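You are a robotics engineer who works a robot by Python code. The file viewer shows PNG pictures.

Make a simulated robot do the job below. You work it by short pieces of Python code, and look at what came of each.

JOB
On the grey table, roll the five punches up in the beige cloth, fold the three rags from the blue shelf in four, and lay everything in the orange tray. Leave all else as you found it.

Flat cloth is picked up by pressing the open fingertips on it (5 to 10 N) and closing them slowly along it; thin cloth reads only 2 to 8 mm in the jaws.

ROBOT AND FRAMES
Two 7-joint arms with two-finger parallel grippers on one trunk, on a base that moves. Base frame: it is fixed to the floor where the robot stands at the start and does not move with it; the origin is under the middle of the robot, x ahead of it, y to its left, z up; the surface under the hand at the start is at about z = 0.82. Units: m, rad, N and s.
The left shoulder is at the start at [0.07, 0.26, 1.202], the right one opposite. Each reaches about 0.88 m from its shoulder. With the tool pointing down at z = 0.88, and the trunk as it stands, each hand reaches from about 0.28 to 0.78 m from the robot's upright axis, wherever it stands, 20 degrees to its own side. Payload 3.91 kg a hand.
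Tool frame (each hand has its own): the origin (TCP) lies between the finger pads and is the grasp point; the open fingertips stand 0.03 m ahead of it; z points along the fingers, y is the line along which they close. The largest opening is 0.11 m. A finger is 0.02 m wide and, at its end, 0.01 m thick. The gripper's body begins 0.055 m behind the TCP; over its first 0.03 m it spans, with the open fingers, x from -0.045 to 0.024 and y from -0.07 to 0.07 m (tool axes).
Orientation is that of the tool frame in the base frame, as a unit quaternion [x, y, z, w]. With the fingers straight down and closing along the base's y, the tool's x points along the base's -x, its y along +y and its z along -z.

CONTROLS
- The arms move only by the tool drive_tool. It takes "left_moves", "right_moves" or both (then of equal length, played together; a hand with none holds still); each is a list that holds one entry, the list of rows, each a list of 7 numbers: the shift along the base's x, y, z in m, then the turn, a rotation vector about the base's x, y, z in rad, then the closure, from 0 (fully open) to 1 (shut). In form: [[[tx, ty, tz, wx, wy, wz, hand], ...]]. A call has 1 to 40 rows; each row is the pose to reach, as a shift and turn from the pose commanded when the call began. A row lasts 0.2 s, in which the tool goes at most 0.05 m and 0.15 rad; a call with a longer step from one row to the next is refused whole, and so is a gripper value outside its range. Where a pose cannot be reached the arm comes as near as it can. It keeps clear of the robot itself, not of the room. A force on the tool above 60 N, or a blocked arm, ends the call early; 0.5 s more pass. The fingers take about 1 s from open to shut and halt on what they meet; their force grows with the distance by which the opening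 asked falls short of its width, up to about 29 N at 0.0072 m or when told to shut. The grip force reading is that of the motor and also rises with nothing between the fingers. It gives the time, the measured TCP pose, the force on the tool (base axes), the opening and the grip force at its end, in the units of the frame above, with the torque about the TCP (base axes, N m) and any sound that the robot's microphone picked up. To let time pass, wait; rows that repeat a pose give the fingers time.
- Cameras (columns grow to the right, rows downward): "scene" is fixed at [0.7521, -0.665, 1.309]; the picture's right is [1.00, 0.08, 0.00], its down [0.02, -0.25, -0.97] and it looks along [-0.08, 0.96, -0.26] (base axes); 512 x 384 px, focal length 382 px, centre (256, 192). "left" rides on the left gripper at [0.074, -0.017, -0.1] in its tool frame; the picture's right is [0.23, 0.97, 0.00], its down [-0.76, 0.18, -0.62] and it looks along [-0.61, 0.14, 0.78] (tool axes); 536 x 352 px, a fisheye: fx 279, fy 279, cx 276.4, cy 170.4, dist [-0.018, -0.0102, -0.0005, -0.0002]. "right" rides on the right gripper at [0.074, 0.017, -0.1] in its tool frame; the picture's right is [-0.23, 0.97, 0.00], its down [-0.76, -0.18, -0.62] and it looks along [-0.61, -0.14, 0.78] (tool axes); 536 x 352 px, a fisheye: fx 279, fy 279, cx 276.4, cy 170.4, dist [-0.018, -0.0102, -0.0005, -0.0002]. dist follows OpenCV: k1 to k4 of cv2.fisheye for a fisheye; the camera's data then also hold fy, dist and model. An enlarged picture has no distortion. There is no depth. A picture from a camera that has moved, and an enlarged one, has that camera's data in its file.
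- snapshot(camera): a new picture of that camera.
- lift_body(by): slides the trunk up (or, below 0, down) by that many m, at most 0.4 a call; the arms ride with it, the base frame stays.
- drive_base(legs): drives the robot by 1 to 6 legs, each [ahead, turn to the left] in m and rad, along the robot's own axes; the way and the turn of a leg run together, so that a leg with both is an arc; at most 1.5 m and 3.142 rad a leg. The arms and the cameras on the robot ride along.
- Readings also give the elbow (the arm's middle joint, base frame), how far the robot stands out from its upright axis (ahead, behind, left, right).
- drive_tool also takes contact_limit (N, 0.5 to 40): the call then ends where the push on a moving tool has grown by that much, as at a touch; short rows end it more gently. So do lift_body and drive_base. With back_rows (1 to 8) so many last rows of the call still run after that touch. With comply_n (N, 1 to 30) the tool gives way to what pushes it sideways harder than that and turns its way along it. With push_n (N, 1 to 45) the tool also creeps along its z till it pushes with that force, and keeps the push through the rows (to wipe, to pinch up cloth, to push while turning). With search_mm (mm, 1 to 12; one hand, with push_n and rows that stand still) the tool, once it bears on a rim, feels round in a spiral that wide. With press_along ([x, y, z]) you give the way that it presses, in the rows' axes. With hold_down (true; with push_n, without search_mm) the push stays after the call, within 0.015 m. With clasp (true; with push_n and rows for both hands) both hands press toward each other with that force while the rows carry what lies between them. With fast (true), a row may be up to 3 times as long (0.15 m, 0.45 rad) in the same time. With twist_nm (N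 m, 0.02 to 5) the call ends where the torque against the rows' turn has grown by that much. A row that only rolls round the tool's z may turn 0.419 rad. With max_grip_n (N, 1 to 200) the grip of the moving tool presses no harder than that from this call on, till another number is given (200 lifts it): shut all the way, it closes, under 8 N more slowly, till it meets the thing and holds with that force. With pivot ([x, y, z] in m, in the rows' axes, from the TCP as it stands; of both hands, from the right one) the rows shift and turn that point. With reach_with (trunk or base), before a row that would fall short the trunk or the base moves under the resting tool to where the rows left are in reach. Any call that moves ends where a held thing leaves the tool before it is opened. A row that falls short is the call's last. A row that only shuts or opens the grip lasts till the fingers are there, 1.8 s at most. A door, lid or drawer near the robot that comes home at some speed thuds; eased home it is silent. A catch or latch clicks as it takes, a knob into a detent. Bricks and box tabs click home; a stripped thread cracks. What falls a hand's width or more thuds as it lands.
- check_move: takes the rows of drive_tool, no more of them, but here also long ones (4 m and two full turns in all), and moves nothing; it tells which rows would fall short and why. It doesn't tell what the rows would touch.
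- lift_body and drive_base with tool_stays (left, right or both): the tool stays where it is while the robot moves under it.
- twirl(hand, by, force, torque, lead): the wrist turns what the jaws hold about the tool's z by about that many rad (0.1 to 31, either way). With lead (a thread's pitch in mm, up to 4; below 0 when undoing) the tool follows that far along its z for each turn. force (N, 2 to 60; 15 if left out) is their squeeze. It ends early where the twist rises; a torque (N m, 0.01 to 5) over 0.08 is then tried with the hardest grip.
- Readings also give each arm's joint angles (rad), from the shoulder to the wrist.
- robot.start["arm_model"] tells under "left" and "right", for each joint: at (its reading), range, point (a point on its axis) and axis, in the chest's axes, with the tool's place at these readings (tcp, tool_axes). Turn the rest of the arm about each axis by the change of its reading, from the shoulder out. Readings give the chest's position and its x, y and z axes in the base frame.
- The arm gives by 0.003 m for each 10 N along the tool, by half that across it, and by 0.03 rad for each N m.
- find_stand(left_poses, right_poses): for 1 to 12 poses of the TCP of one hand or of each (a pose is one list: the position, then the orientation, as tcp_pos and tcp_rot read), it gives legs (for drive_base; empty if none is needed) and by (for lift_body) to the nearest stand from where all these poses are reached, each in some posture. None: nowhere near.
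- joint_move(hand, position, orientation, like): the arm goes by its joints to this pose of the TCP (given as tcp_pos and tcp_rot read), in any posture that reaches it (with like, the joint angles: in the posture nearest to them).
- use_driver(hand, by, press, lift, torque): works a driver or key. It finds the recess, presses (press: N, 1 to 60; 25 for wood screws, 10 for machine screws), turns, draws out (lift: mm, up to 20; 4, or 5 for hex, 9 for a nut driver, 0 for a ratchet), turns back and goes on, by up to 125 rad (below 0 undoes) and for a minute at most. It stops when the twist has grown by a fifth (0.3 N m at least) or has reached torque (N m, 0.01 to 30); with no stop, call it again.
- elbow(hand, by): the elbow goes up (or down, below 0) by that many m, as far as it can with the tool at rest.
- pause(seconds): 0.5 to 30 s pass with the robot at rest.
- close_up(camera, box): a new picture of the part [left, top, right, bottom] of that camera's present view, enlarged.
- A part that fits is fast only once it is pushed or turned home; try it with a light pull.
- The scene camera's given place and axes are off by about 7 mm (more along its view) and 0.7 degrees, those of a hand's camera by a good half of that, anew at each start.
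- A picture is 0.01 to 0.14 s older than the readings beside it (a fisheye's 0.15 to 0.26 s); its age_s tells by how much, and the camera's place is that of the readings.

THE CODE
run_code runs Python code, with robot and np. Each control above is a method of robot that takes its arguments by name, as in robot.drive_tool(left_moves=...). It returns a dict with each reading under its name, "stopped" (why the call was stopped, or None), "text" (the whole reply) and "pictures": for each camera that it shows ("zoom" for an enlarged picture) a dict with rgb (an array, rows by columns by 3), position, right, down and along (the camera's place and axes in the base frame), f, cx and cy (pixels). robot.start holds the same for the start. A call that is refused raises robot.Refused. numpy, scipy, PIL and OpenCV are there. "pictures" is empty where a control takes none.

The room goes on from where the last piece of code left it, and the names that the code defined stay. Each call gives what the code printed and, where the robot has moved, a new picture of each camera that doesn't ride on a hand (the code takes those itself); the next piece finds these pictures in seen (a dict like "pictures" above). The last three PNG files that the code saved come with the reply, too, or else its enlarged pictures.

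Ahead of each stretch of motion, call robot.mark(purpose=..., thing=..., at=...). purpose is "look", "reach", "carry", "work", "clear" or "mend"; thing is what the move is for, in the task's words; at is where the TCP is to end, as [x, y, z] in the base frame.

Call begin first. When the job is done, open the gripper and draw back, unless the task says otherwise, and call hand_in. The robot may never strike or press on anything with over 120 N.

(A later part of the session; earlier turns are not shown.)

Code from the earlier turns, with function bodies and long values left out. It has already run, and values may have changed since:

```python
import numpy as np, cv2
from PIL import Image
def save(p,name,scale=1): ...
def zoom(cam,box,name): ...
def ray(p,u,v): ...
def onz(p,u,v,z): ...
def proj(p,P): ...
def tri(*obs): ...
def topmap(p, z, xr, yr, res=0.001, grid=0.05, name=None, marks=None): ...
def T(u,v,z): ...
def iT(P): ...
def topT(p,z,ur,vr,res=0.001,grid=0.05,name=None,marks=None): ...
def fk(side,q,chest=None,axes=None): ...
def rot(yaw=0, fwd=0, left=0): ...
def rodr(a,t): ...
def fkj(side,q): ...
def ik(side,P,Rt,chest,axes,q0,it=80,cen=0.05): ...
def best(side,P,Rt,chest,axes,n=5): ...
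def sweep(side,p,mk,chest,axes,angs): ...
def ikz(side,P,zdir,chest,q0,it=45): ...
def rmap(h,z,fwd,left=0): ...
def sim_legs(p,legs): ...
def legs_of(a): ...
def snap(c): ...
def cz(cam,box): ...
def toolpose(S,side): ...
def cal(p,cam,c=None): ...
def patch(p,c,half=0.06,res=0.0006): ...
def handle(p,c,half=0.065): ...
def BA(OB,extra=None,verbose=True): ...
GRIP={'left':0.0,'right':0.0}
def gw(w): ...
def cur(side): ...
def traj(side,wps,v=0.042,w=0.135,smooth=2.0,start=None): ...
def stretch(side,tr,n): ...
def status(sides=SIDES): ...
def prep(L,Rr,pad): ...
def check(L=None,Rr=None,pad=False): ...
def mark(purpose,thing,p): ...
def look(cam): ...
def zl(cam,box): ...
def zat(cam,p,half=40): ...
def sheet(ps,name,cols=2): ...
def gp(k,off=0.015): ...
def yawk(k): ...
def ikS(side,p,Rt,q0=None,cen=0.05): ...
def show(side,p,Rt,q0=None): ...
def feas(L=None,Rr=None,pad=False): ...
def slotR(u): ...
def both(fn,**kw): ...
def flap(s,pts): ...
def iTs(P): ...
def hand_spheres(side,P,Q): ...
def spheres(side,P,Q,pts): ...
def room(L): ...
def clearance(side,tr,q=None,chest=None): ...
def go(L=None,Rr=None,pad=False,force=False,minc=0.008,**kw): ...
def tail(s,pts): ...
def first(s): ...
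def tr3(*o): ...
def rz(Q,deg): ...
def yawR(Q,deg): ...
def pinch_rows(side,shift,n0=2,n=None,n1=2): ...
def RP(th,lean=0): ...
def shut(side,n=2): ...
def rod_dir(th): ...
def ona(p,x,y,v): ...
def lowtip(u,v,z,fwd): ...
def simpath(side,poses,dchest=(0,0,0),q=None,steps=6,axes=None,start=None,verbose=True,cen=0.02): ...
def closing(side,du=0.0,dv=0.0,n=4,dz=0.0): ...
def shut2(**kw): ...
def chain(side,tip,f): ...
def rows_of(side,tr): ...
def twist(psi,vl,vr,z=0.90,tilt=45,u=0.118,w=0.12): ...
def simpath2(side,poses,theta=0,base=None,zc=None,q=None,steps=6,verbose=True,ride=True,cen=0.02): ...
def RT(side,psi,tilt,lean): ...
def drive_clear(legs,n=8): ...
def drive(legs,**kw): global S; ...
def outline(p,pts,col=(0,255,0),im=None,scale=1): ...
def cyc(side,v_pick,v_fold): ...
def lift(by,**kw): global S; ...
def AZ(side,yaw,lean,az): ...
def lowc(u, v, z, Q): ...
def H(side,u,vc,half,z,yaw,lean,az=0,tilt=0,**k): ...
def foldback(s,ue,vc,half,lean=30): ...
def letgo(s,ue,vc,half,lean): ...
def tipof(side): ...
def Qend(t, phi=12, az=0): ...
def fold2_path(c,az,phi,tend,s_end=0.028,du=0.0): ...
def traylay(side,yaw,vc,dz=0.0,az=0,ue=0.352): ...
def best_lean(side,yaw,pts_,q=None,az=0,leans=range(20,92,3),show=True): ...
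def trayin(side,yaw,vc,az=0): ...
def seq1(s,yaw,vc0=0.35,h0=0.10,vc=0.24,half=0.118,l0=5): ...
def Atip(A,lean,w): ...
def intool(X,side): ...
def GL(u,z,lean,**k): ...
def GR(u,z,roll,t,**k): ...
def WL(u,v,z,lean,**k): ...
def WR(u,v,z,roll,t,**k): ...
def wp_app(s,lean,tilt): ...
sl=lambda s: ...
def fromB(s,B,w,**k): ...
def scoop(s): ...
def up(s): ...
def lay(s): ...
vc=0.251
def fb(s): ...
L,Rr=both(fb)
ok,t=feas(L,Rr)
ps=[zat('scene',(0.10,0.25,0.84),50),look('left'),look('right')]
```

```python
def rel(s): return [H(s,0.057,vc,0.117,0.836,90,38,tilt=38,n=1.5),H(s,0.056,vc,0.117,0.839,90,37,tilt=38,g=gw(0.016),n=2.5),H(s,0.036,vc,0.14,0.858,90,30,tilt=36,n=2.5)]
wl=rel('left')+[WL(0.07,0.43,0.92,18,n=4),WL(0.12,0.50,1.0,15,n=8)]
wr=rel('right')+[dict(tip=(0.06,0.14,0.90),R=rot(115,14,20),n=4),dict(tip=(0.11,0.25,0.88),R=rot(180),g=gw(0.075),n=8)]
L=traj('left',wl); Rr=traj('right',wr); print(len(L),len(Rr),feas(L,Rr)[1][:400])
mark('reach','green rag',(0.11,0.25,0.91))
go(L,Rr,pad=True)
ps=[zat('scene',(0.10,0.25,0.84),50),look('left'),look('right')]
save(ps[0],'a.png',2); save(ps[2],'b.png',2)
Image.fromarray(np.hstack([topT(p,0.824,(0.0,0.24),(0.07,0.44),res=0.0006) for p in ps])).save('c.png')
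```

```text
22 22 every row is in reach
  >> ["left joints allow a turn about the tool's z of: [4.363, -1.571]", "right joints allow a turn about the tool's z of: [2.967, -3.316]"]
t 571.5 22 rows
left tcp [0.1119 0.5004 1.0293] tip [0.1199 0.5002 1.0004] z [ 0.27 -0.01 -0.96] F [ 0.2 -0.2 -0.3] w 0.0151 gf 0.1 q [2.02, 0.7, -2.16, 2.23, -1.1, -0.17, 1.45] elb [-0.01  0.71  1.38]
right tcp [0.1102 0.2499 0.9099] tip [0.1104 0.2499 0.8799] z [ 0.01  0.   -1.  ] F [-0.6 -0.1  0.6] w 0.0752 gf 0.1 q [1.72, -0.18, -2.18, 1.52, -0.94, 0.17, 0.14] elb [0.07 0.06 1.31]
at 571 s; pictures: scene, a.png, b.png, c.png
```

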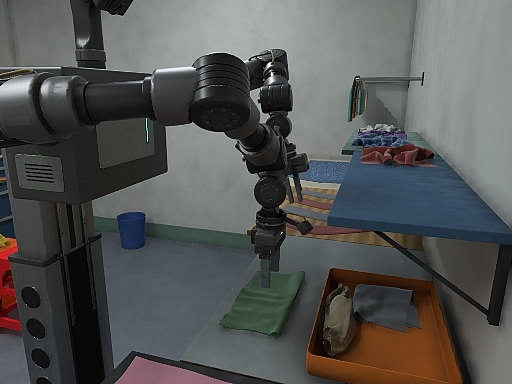

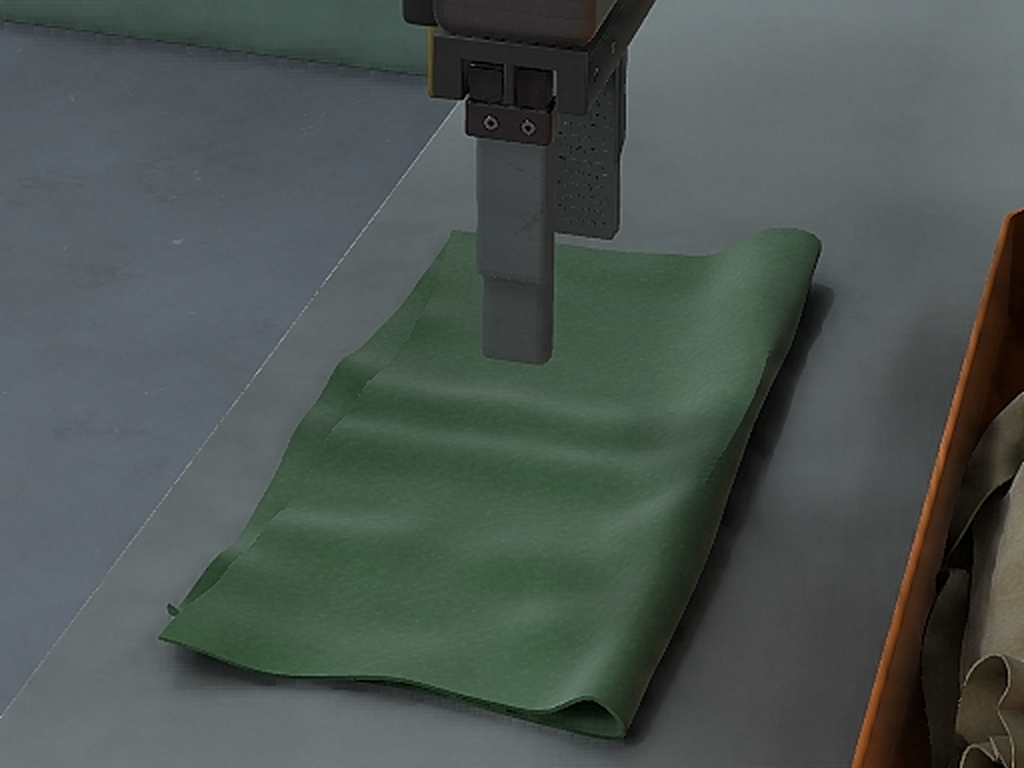

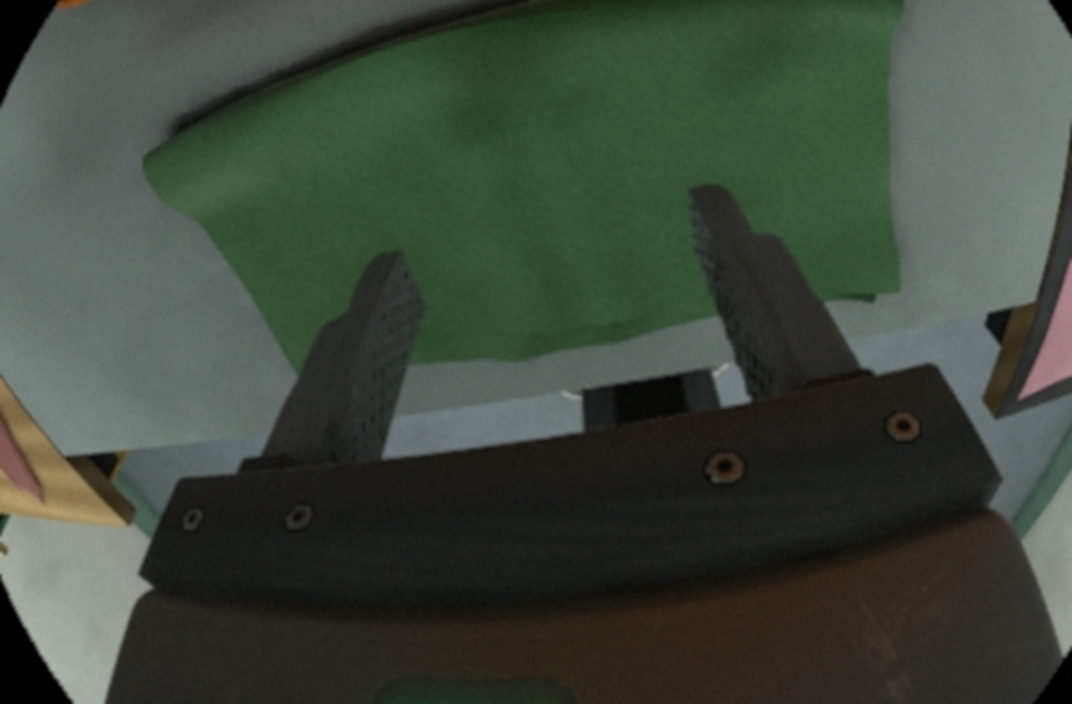

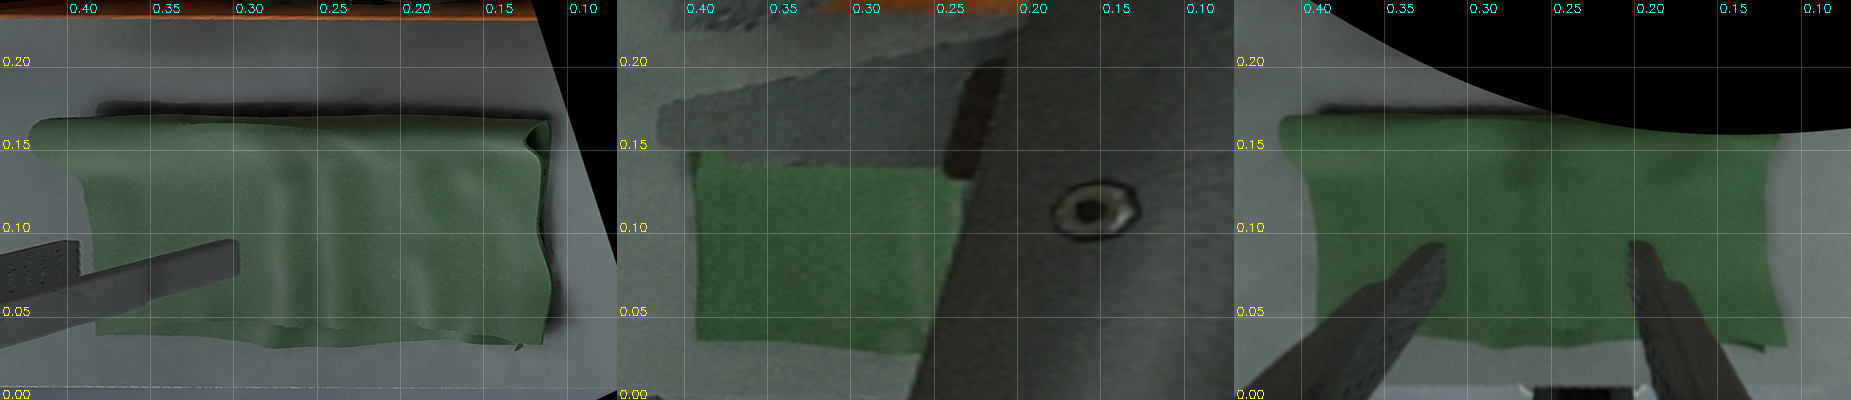

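```python
mark('work','green rag',(0.105,0.254,0.853))
go(None,traj('right',[dict(tip=(0.105,0.254,0.8238),R=rot(180),v=0.02)],smooth=2))
P,Q=cur('right'); g0=GRIP['right']
rows=[(P,Q,g0)]*2+[(P,Q,gw(0.075-0.05*k/4)) for k in range(1,5)]
go(None,rows,push_n=6)
ps=[zat('scene',(0.10,0.25,0.84),50),look('left'),look('right')]
save(ps[0],'a.png',2); save(ps[2],'b.png',2); save(zl('right',[200,20,360,230]),'c.png',2)
```

```text
>> ["right joints allow a turn about the tool's z of: [3.142, -3.316]"]
t 572.9 5 rows
right tcp [0.1045 0.2542 0.8538] tip [0.1044 0.2541 0.8238] z [-0. -0. -1.] F [-0.7 -0.1  0.6] w 0.0752 gf 0.0 q [1.54, -0.19, -2.14, 1.4, -1.01, 0.07, 0.04] elb [0.07 0.06 1.24]
  >> ["right joints allow a turn about the tool's z of: [3.142, -3.316]"]
t 576.1 6 rows
right tcp [0.1051 0.2542 0.8527] tip [0.105  0.2542 0.8227] z [-0. -0. -1.] F [-1.3  0.2  5.9] w 0.025 gf 1.4 q [1.54, -0.18, -2.14, 1.39, -1.01, 0.07, 0.03] elb [0.07 0.06 1.24]
at 576 s; pictures: scene, a.png, b.png, c.png
```

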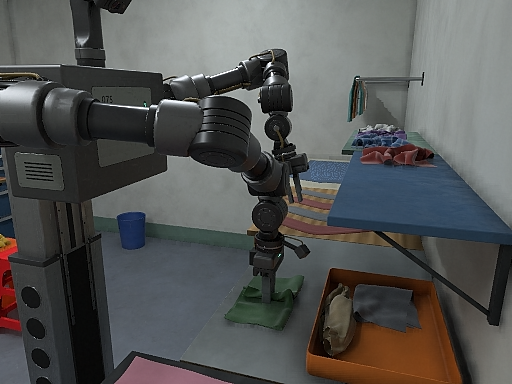

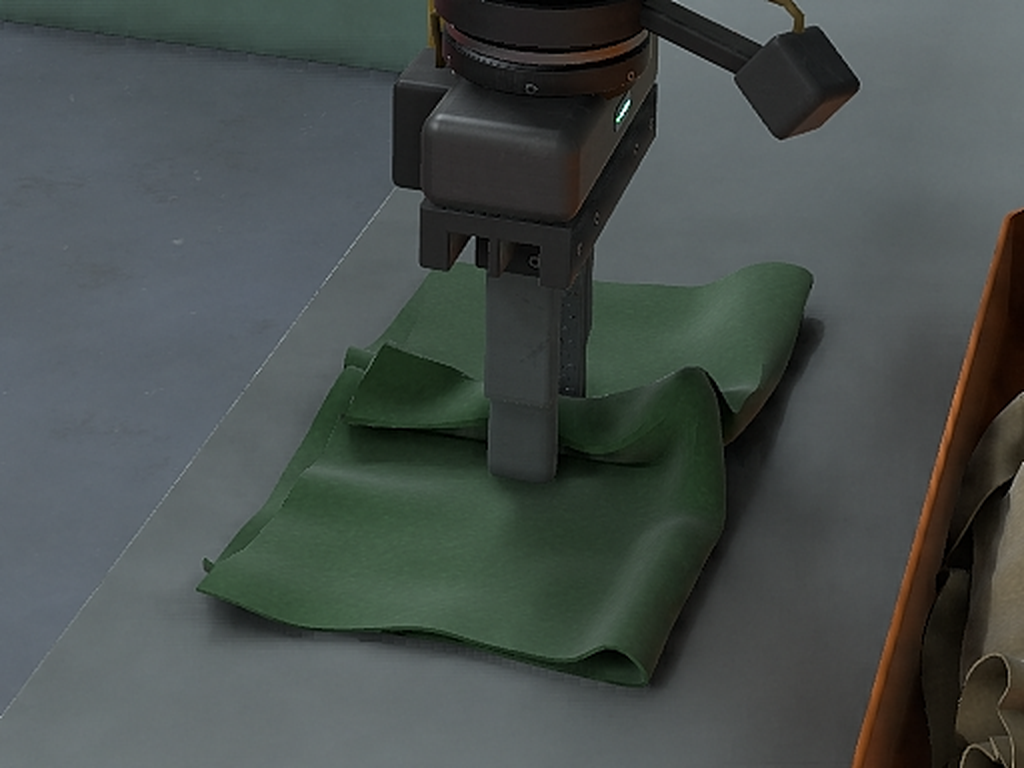

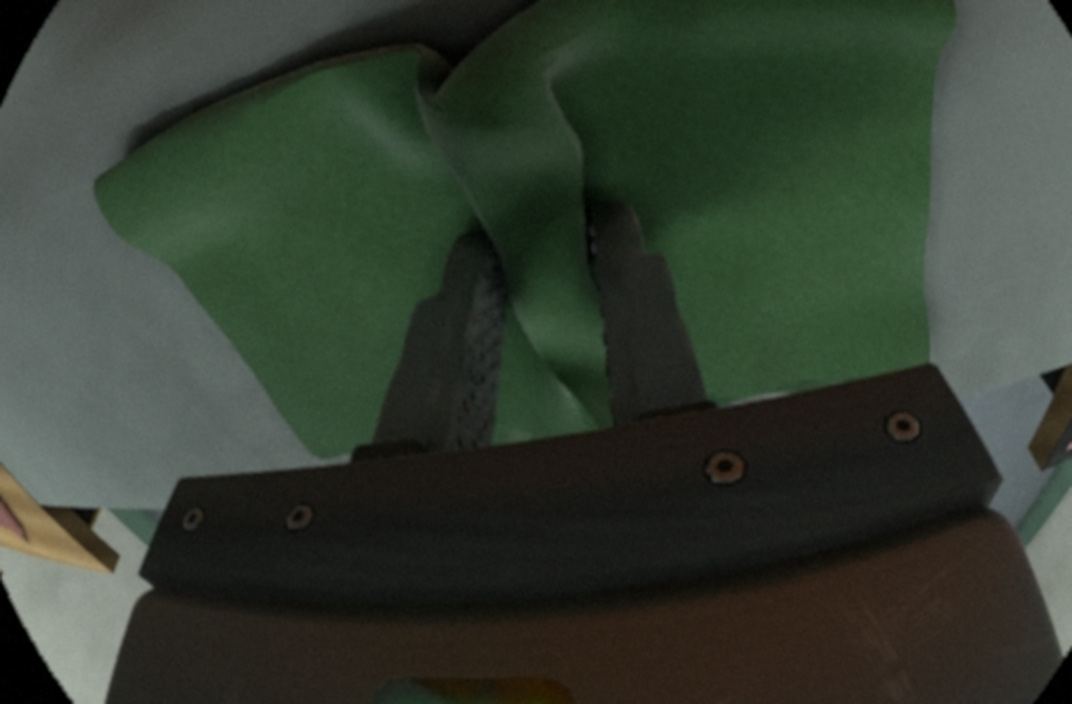

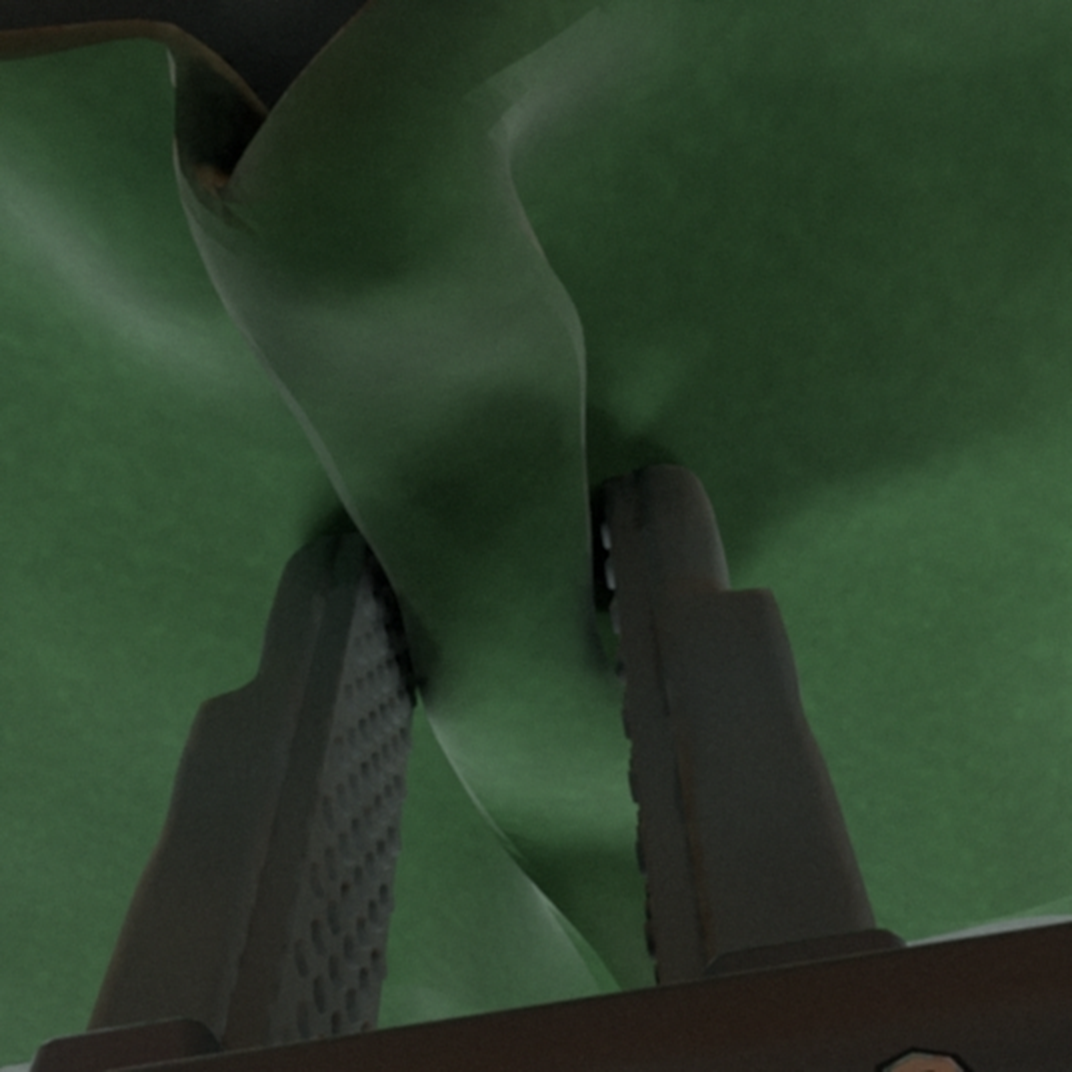

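```python
P,Q=cur('right')
go(None,[(P,Q,1.0)],push_n=5)
ps=[zat('scene',(0.10,0.25,0.84),42),look('left'),look('right')]
save(ps[0],'a.png',2); save(ps[2],'b.png',2); save(zl('right',[200,20,360,230]),'c.png',2)
```

```text
>> ["right joints allow a turn about the tool's z of: [3.142, -3.316]"]
t 577.5 1 rows
right tcp [0.1048 0.2546 0.8528] tip [0.1048 0.2546 0.8228] z [ 0.  0. -1.] F [-0.7  0.1  6.1] w 0.0036 gf 29.0 q [1.54, -0.18, -2.14, 1.4, -1.01, 0.06, 0.03] elb [0.07 0.06 1.24]
at 578 s; pictures: scene, a.png, b.png, c.png
```

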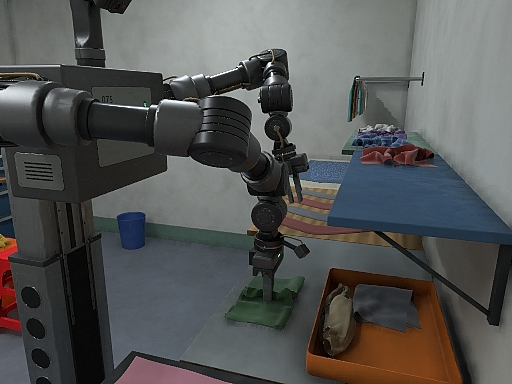

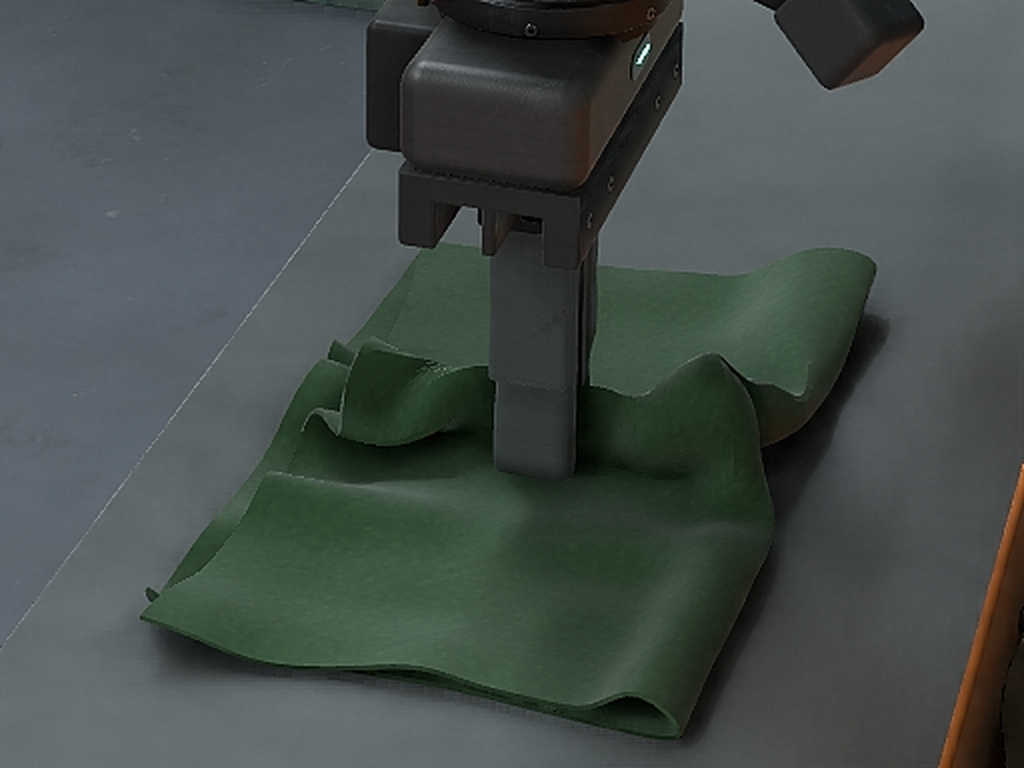

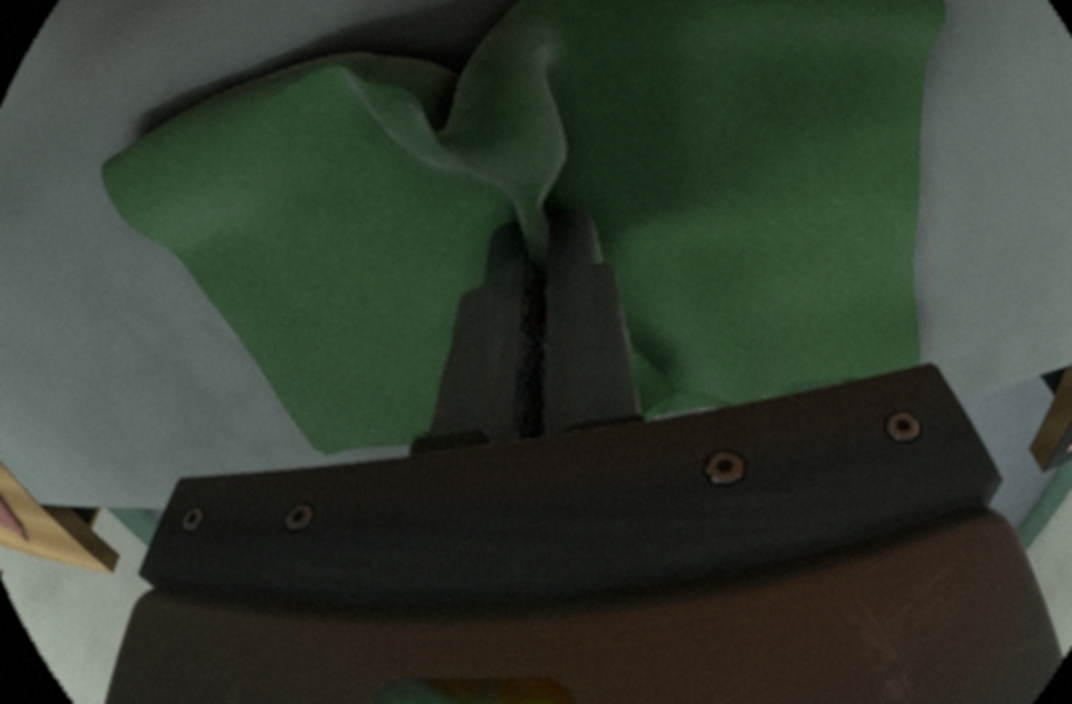

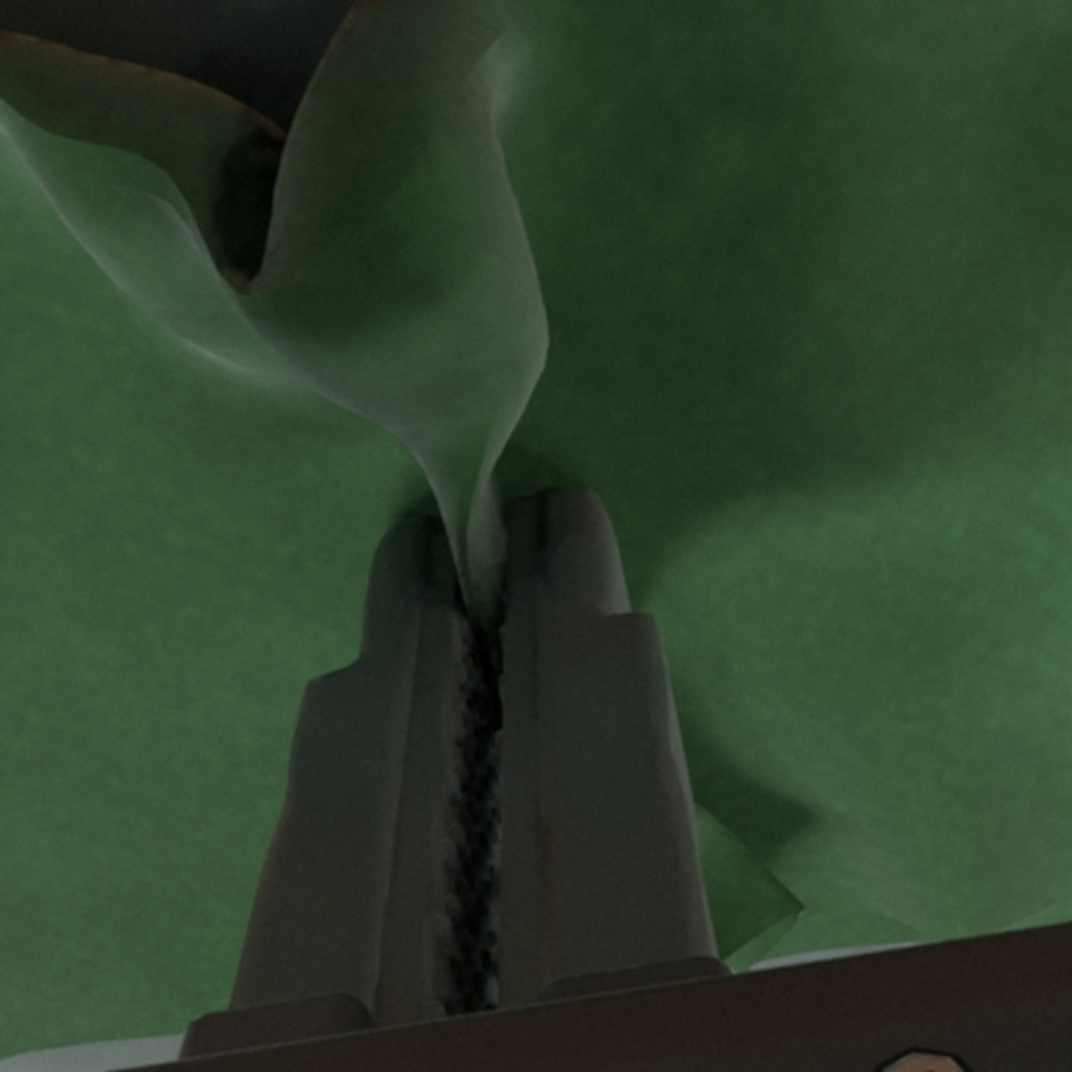

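```python
mark('carry','green rag',(0.105,0.254,0.882))
go(None,traj('right',[dict(tip=(0.105,0.254,0.852),v=0.012)],smooth=1.5))
ps=[zat('scene',(0.10,0.25,0.84),42),look('left'),look('right')]
save(ps[0],'a.png',2); save(ps[2],'b.png',2); save(zat('scene',(0.05,0.24,0.84),20),'c.png',2)
```

```text
>> ["right joints allow a turn about the tool's z of: [3.142, -3.316]"]
t 578.7 4 rows
right tcp [0.1054 0.2534 0.8807] tip [0.1054 0.2534 0.8507] z [-0.  0. -1.] F [-0.6  0.2  0.4] w 0.0036 gf 29.1 q [1.59, -0.17, -2.1, 1.45, -1.04, 0.08, 0.06] elb [0.07 0.05 1.26]
at 579 s; pictures: scene, a.png, b.png, c.png
```

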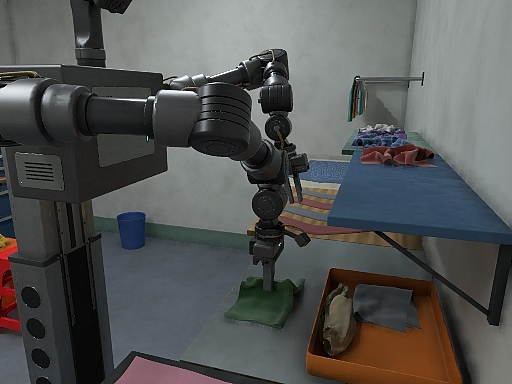

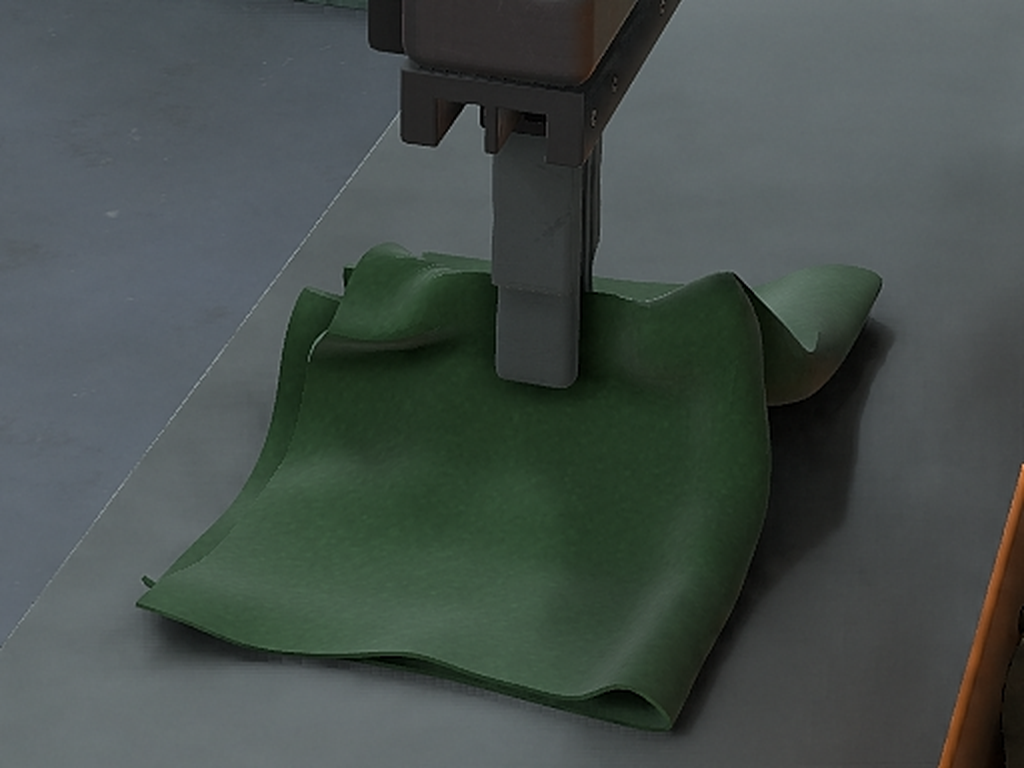

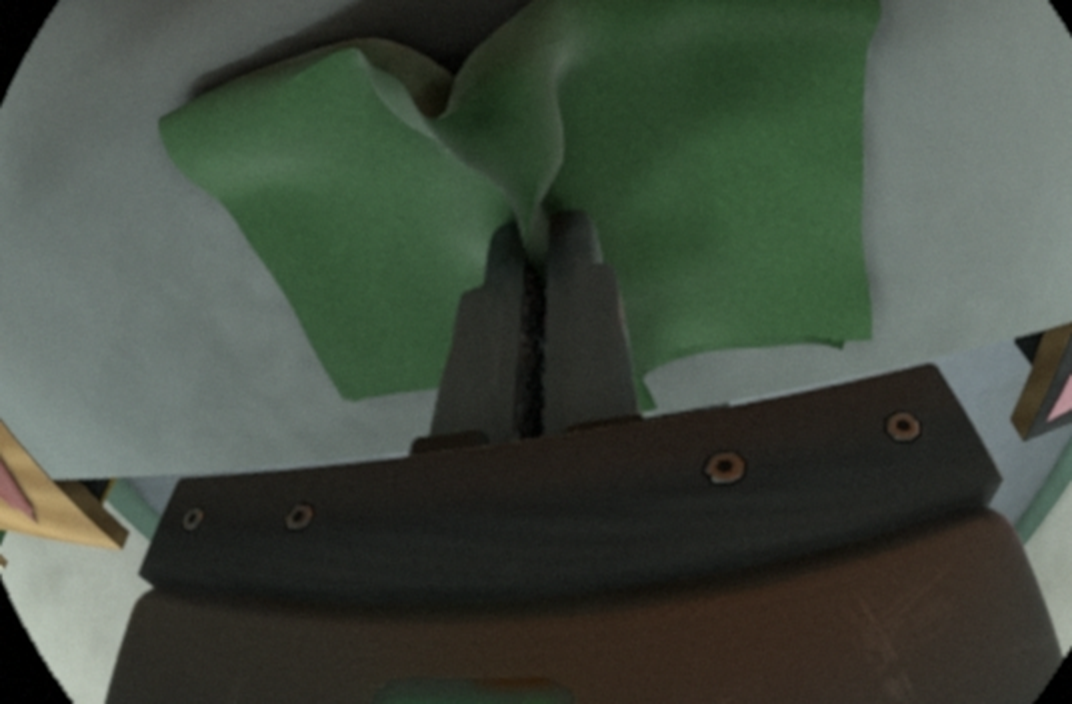

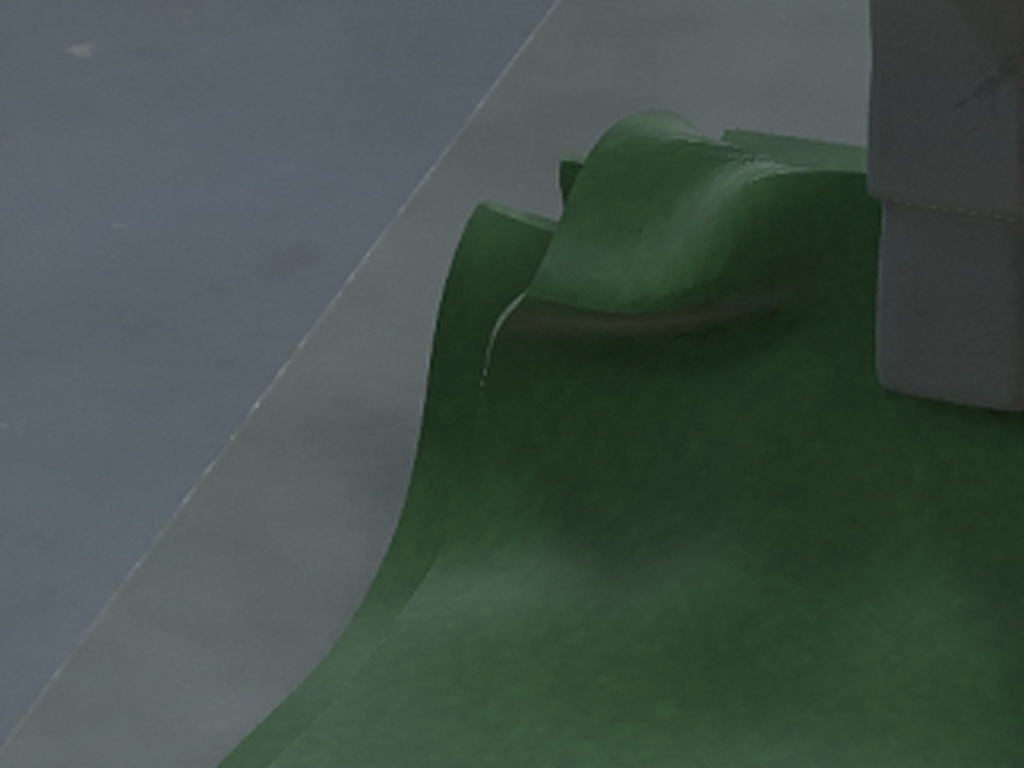

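```python
mark('carry','green rag',(0.11,0.245,0.985))
go(None,traj('right',[dict(tip=(0.11,0.245,0.955),v=0.018)]))
ps=[zat('scene',(0.11,0.24,0.90),48),look('left'),look('right')]
save(ps[0],'a.png',2); save(ps[2],'b.png',2)
```

```text
>> ["right joints allow a turn about the tool's z of: [2.967, -3.316]"]
t 580.7 8 rows
right tcp [0.1096 0.2452 0.9848] tip [0.1095 0.2452 0.9548] z [-0.  0. -1.] F [-0.4 -0.1  0.3] w 0.0036 gf 28.5 q [1.78, -0.1, -1.96, 1.59, -1.16, 0.2, 0.12] elb [0.07 0.03 1.34]
at 583 s; pictures: scene, a.png, b.png
```

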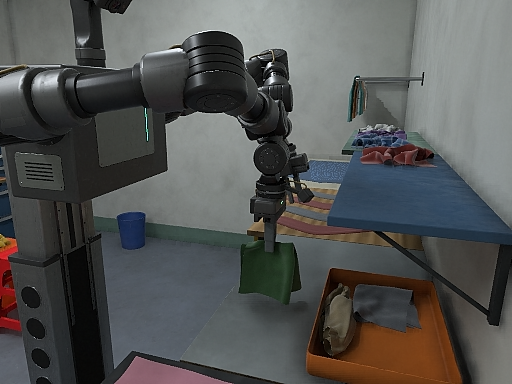

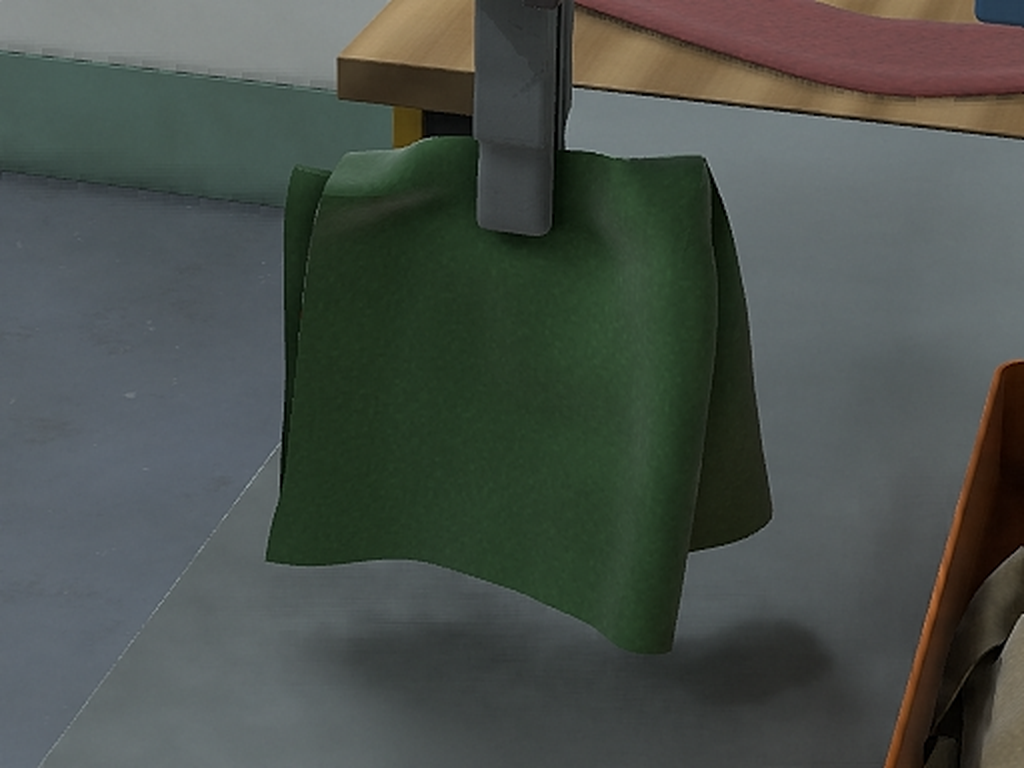

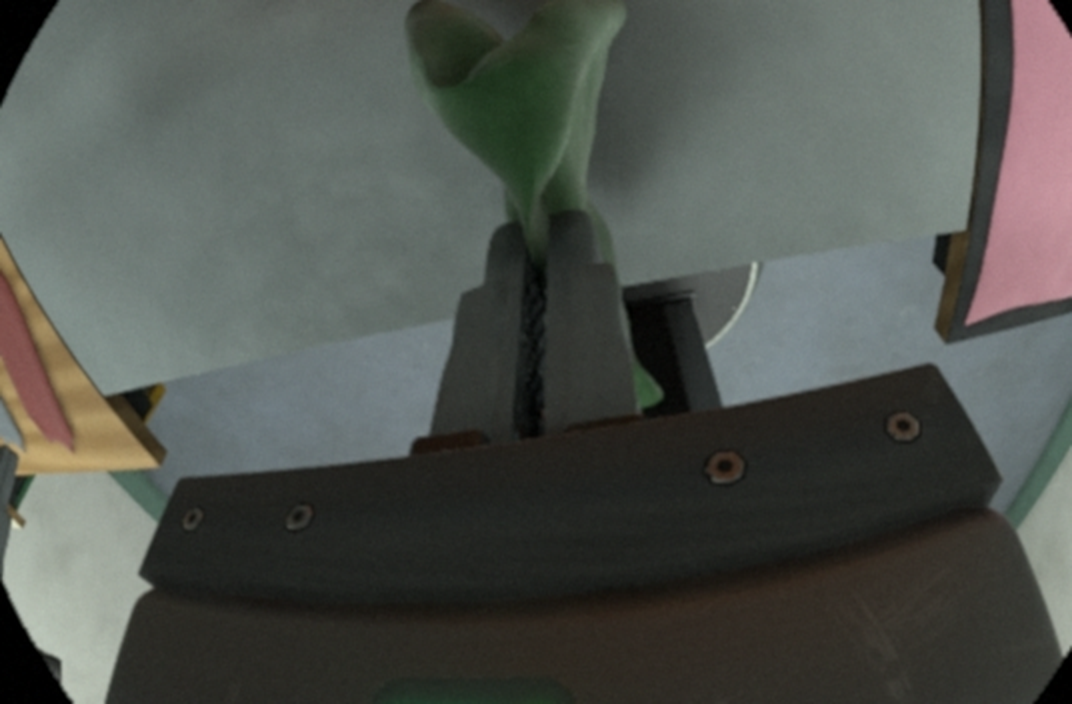

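```python
vc=0.128
def trayin2(side,yaw,vc,dz=0):
    Q=lambda l: rot(yaw,l)
    return [dict(tip=(0.175,vc,0.98+dz),R=Q(42)),dict(tip=(0.28,vc,0.975+dz),R=Q(69),v=0.024),dict(tip=(0.35,vc,0.963+dz),R=Q(74),v=0.02),dict(tip=(0.425,vc,0.945+dz),R=Q(78),v=0.016)]
Rr=traj('right',trayin2('right',270,vc)); c=clearance('right',Rr); print(len(Rr),feas(None,Rr)[1][:300],min(c,key=lambda a:a[0]))
mark('carry','green rag',(0.396,vc,0.951))
go(None,Rr)
ps=[zat('scene',(0.40,0.13,0.89),58),look('right')]
save(ps[0],'a.png',2); save(ps[1],'b.png',2)
```

```text
28 every row is in reach (0.029462250146757164, 'j5', 'blue shelf')
  >> ["right joints allow a turn about the tool's z of: [6.109, -1.047]"]
t 588.7 28 rows
right tcp [0.3958 0.1278 0.9513] tip [0.4251 0.1277 0.9451] z [ 0.98 -0.   -0.21] F [-0.4  1.3  1. ] w 0.0036 gf 29.2 q [1.54, -0.02, -2.55, 1.19, -0.22, -1.05, -1.96] elb [ 0.08 -0.01  1.23]
at 589 s; pictures: scene, a.png, b.png
```

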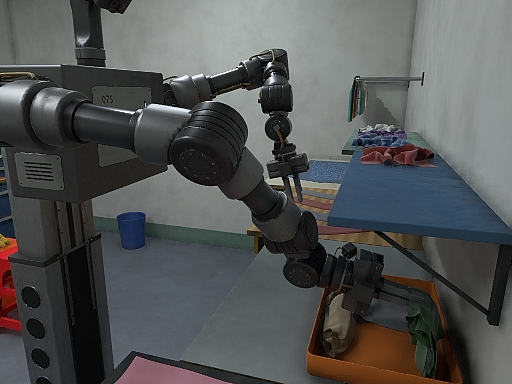

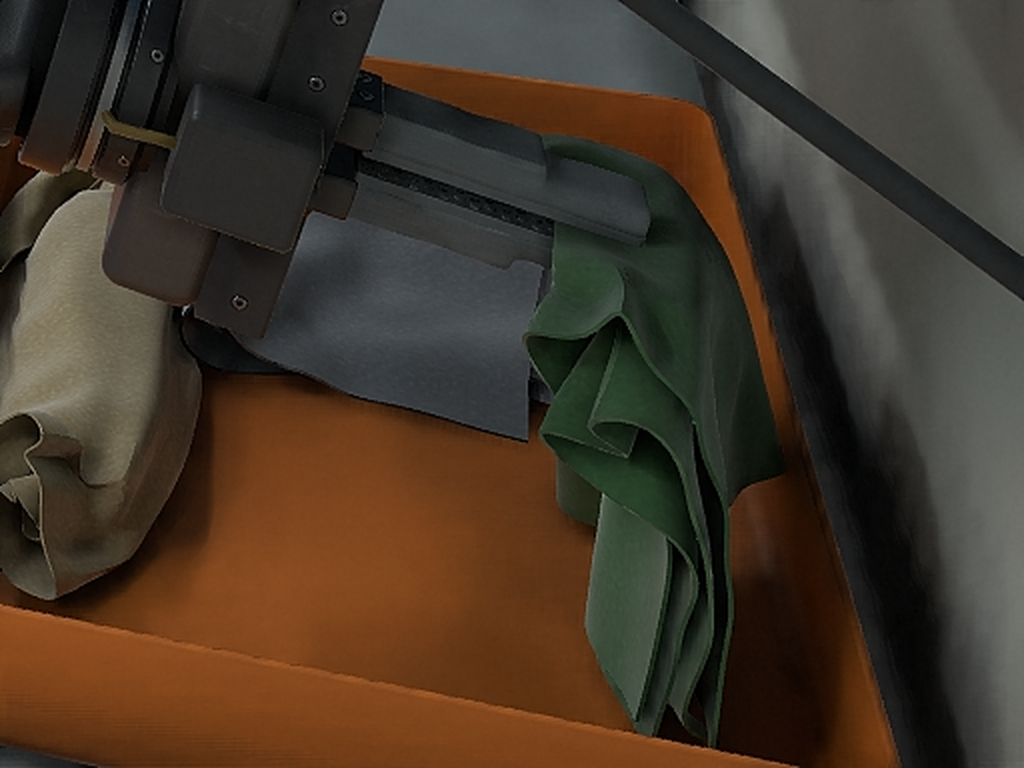

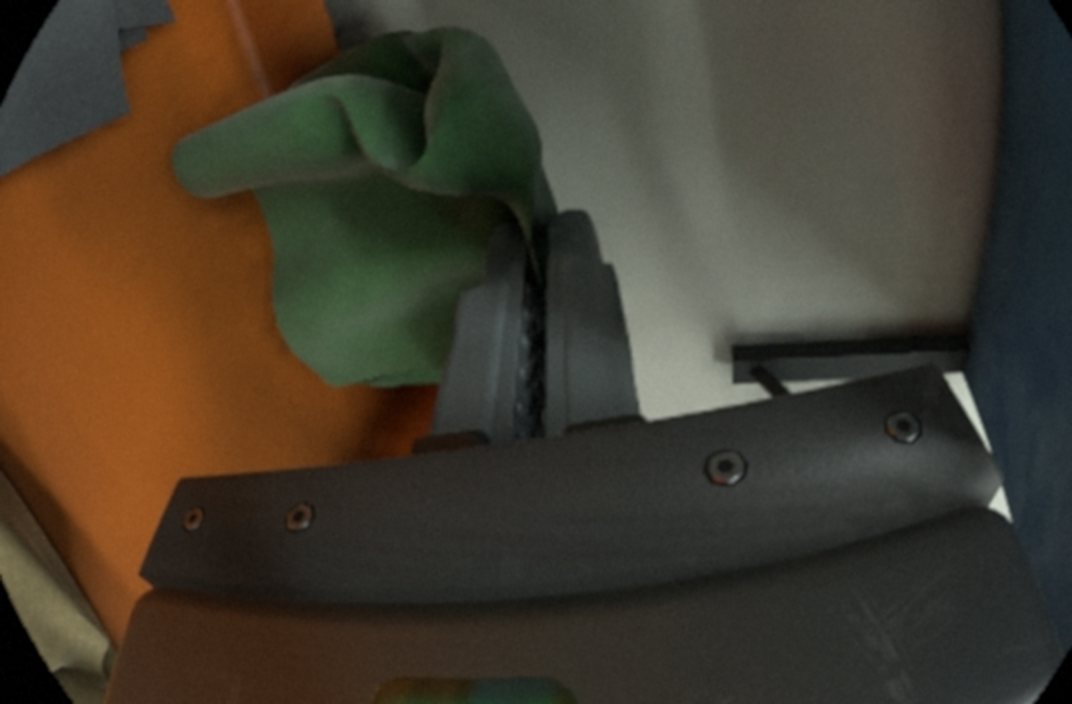

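```python
psn,pr=ps
print('near tube',tr3((psn,572/2,520/2),(pr,178/2,170/2)))
print('hem corners',tr3((psn,640/2,733/2),(pr,338/2,385/2)),[ona(psn,715/2,745/2,v) for v in (0.06,0.075)])
print('far tube',[ona(psn,785/2,470/2,v) for v in (0.16,0.18,0.2)])
print('near edge mid',[ona(psn,588/2,630/2,v) for v in (0.09,0.11)])
```

```text
near tube (array([0.428 , 0.1774, 0.8206]), array([1.7, 1.7]))
hem corners (array([0.4345, 0.0687, 0.8342]), array([2., 2.])) [array([0.449 , 0.06  , 0.8405]), array([0.4523, 0.075 , 0.829 ])]
far tube [array([0.478 , 0.16  , 0.8599]), array([0.4827, 0.18  , 0.8473]), array([0.4873, 0.2   , 0.8347])]
near edge mid [array([0.4207, 0.09  , 0.8452]), array([0.4241, 0.11  , 0.8308])]
at 589 s; pictures: none, as the robot has not moved
```

```python
Q=lambda l: rot(270,l)
Rr=traj('right',[dict(tip=(0.44,vc,0.946),R=Q(80),n=1.5),dict(tip=(0.438,vc,0.939),R=Q(79),n=1),dict(tip=(0.398,vc,0.93),R=Q(72),n=3),dict(tip=(0.376,vc,0.905),R=Q(60),n=2.5)],smooth=1.5)
print([round(x[0],3) for x in clearance('right',Rr)])
mark('carry','green rag',(0.35,vc,0.92))
go(None,Rr)
ps=[zat('scene',(0.40,0.13,0.87),52),look('right')]
save(ps[0],'a.png',2); save(ps[1],'b.png',2)
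```

```text
[0.029, 0.028, 0.029, 0.031, 0.027, 0.027, 0.027, 0.026, 0.026, 0.024]
  clearance right row 9 0.024 ('body', 'tray front')
  >> ["right joints allow a turn about the tool's z of: [4.887, -1.222]"]
t 591.6 10 rows
right tcp [0.3497 0.1283 0.9199] tip [0.3757 0.1284 0.905 ] z [ 0.87  0.   -0.5 ] F [-0.2  0.7  1.1] w 0.0036 gf 28.8 q [1.48, 0.16, -2.17, 1.36, -0.44, -0.93, -2.17] elb [ 0.08 -0.08  1.22]
at 592 s; pictures: scene, a.png, b.png
```

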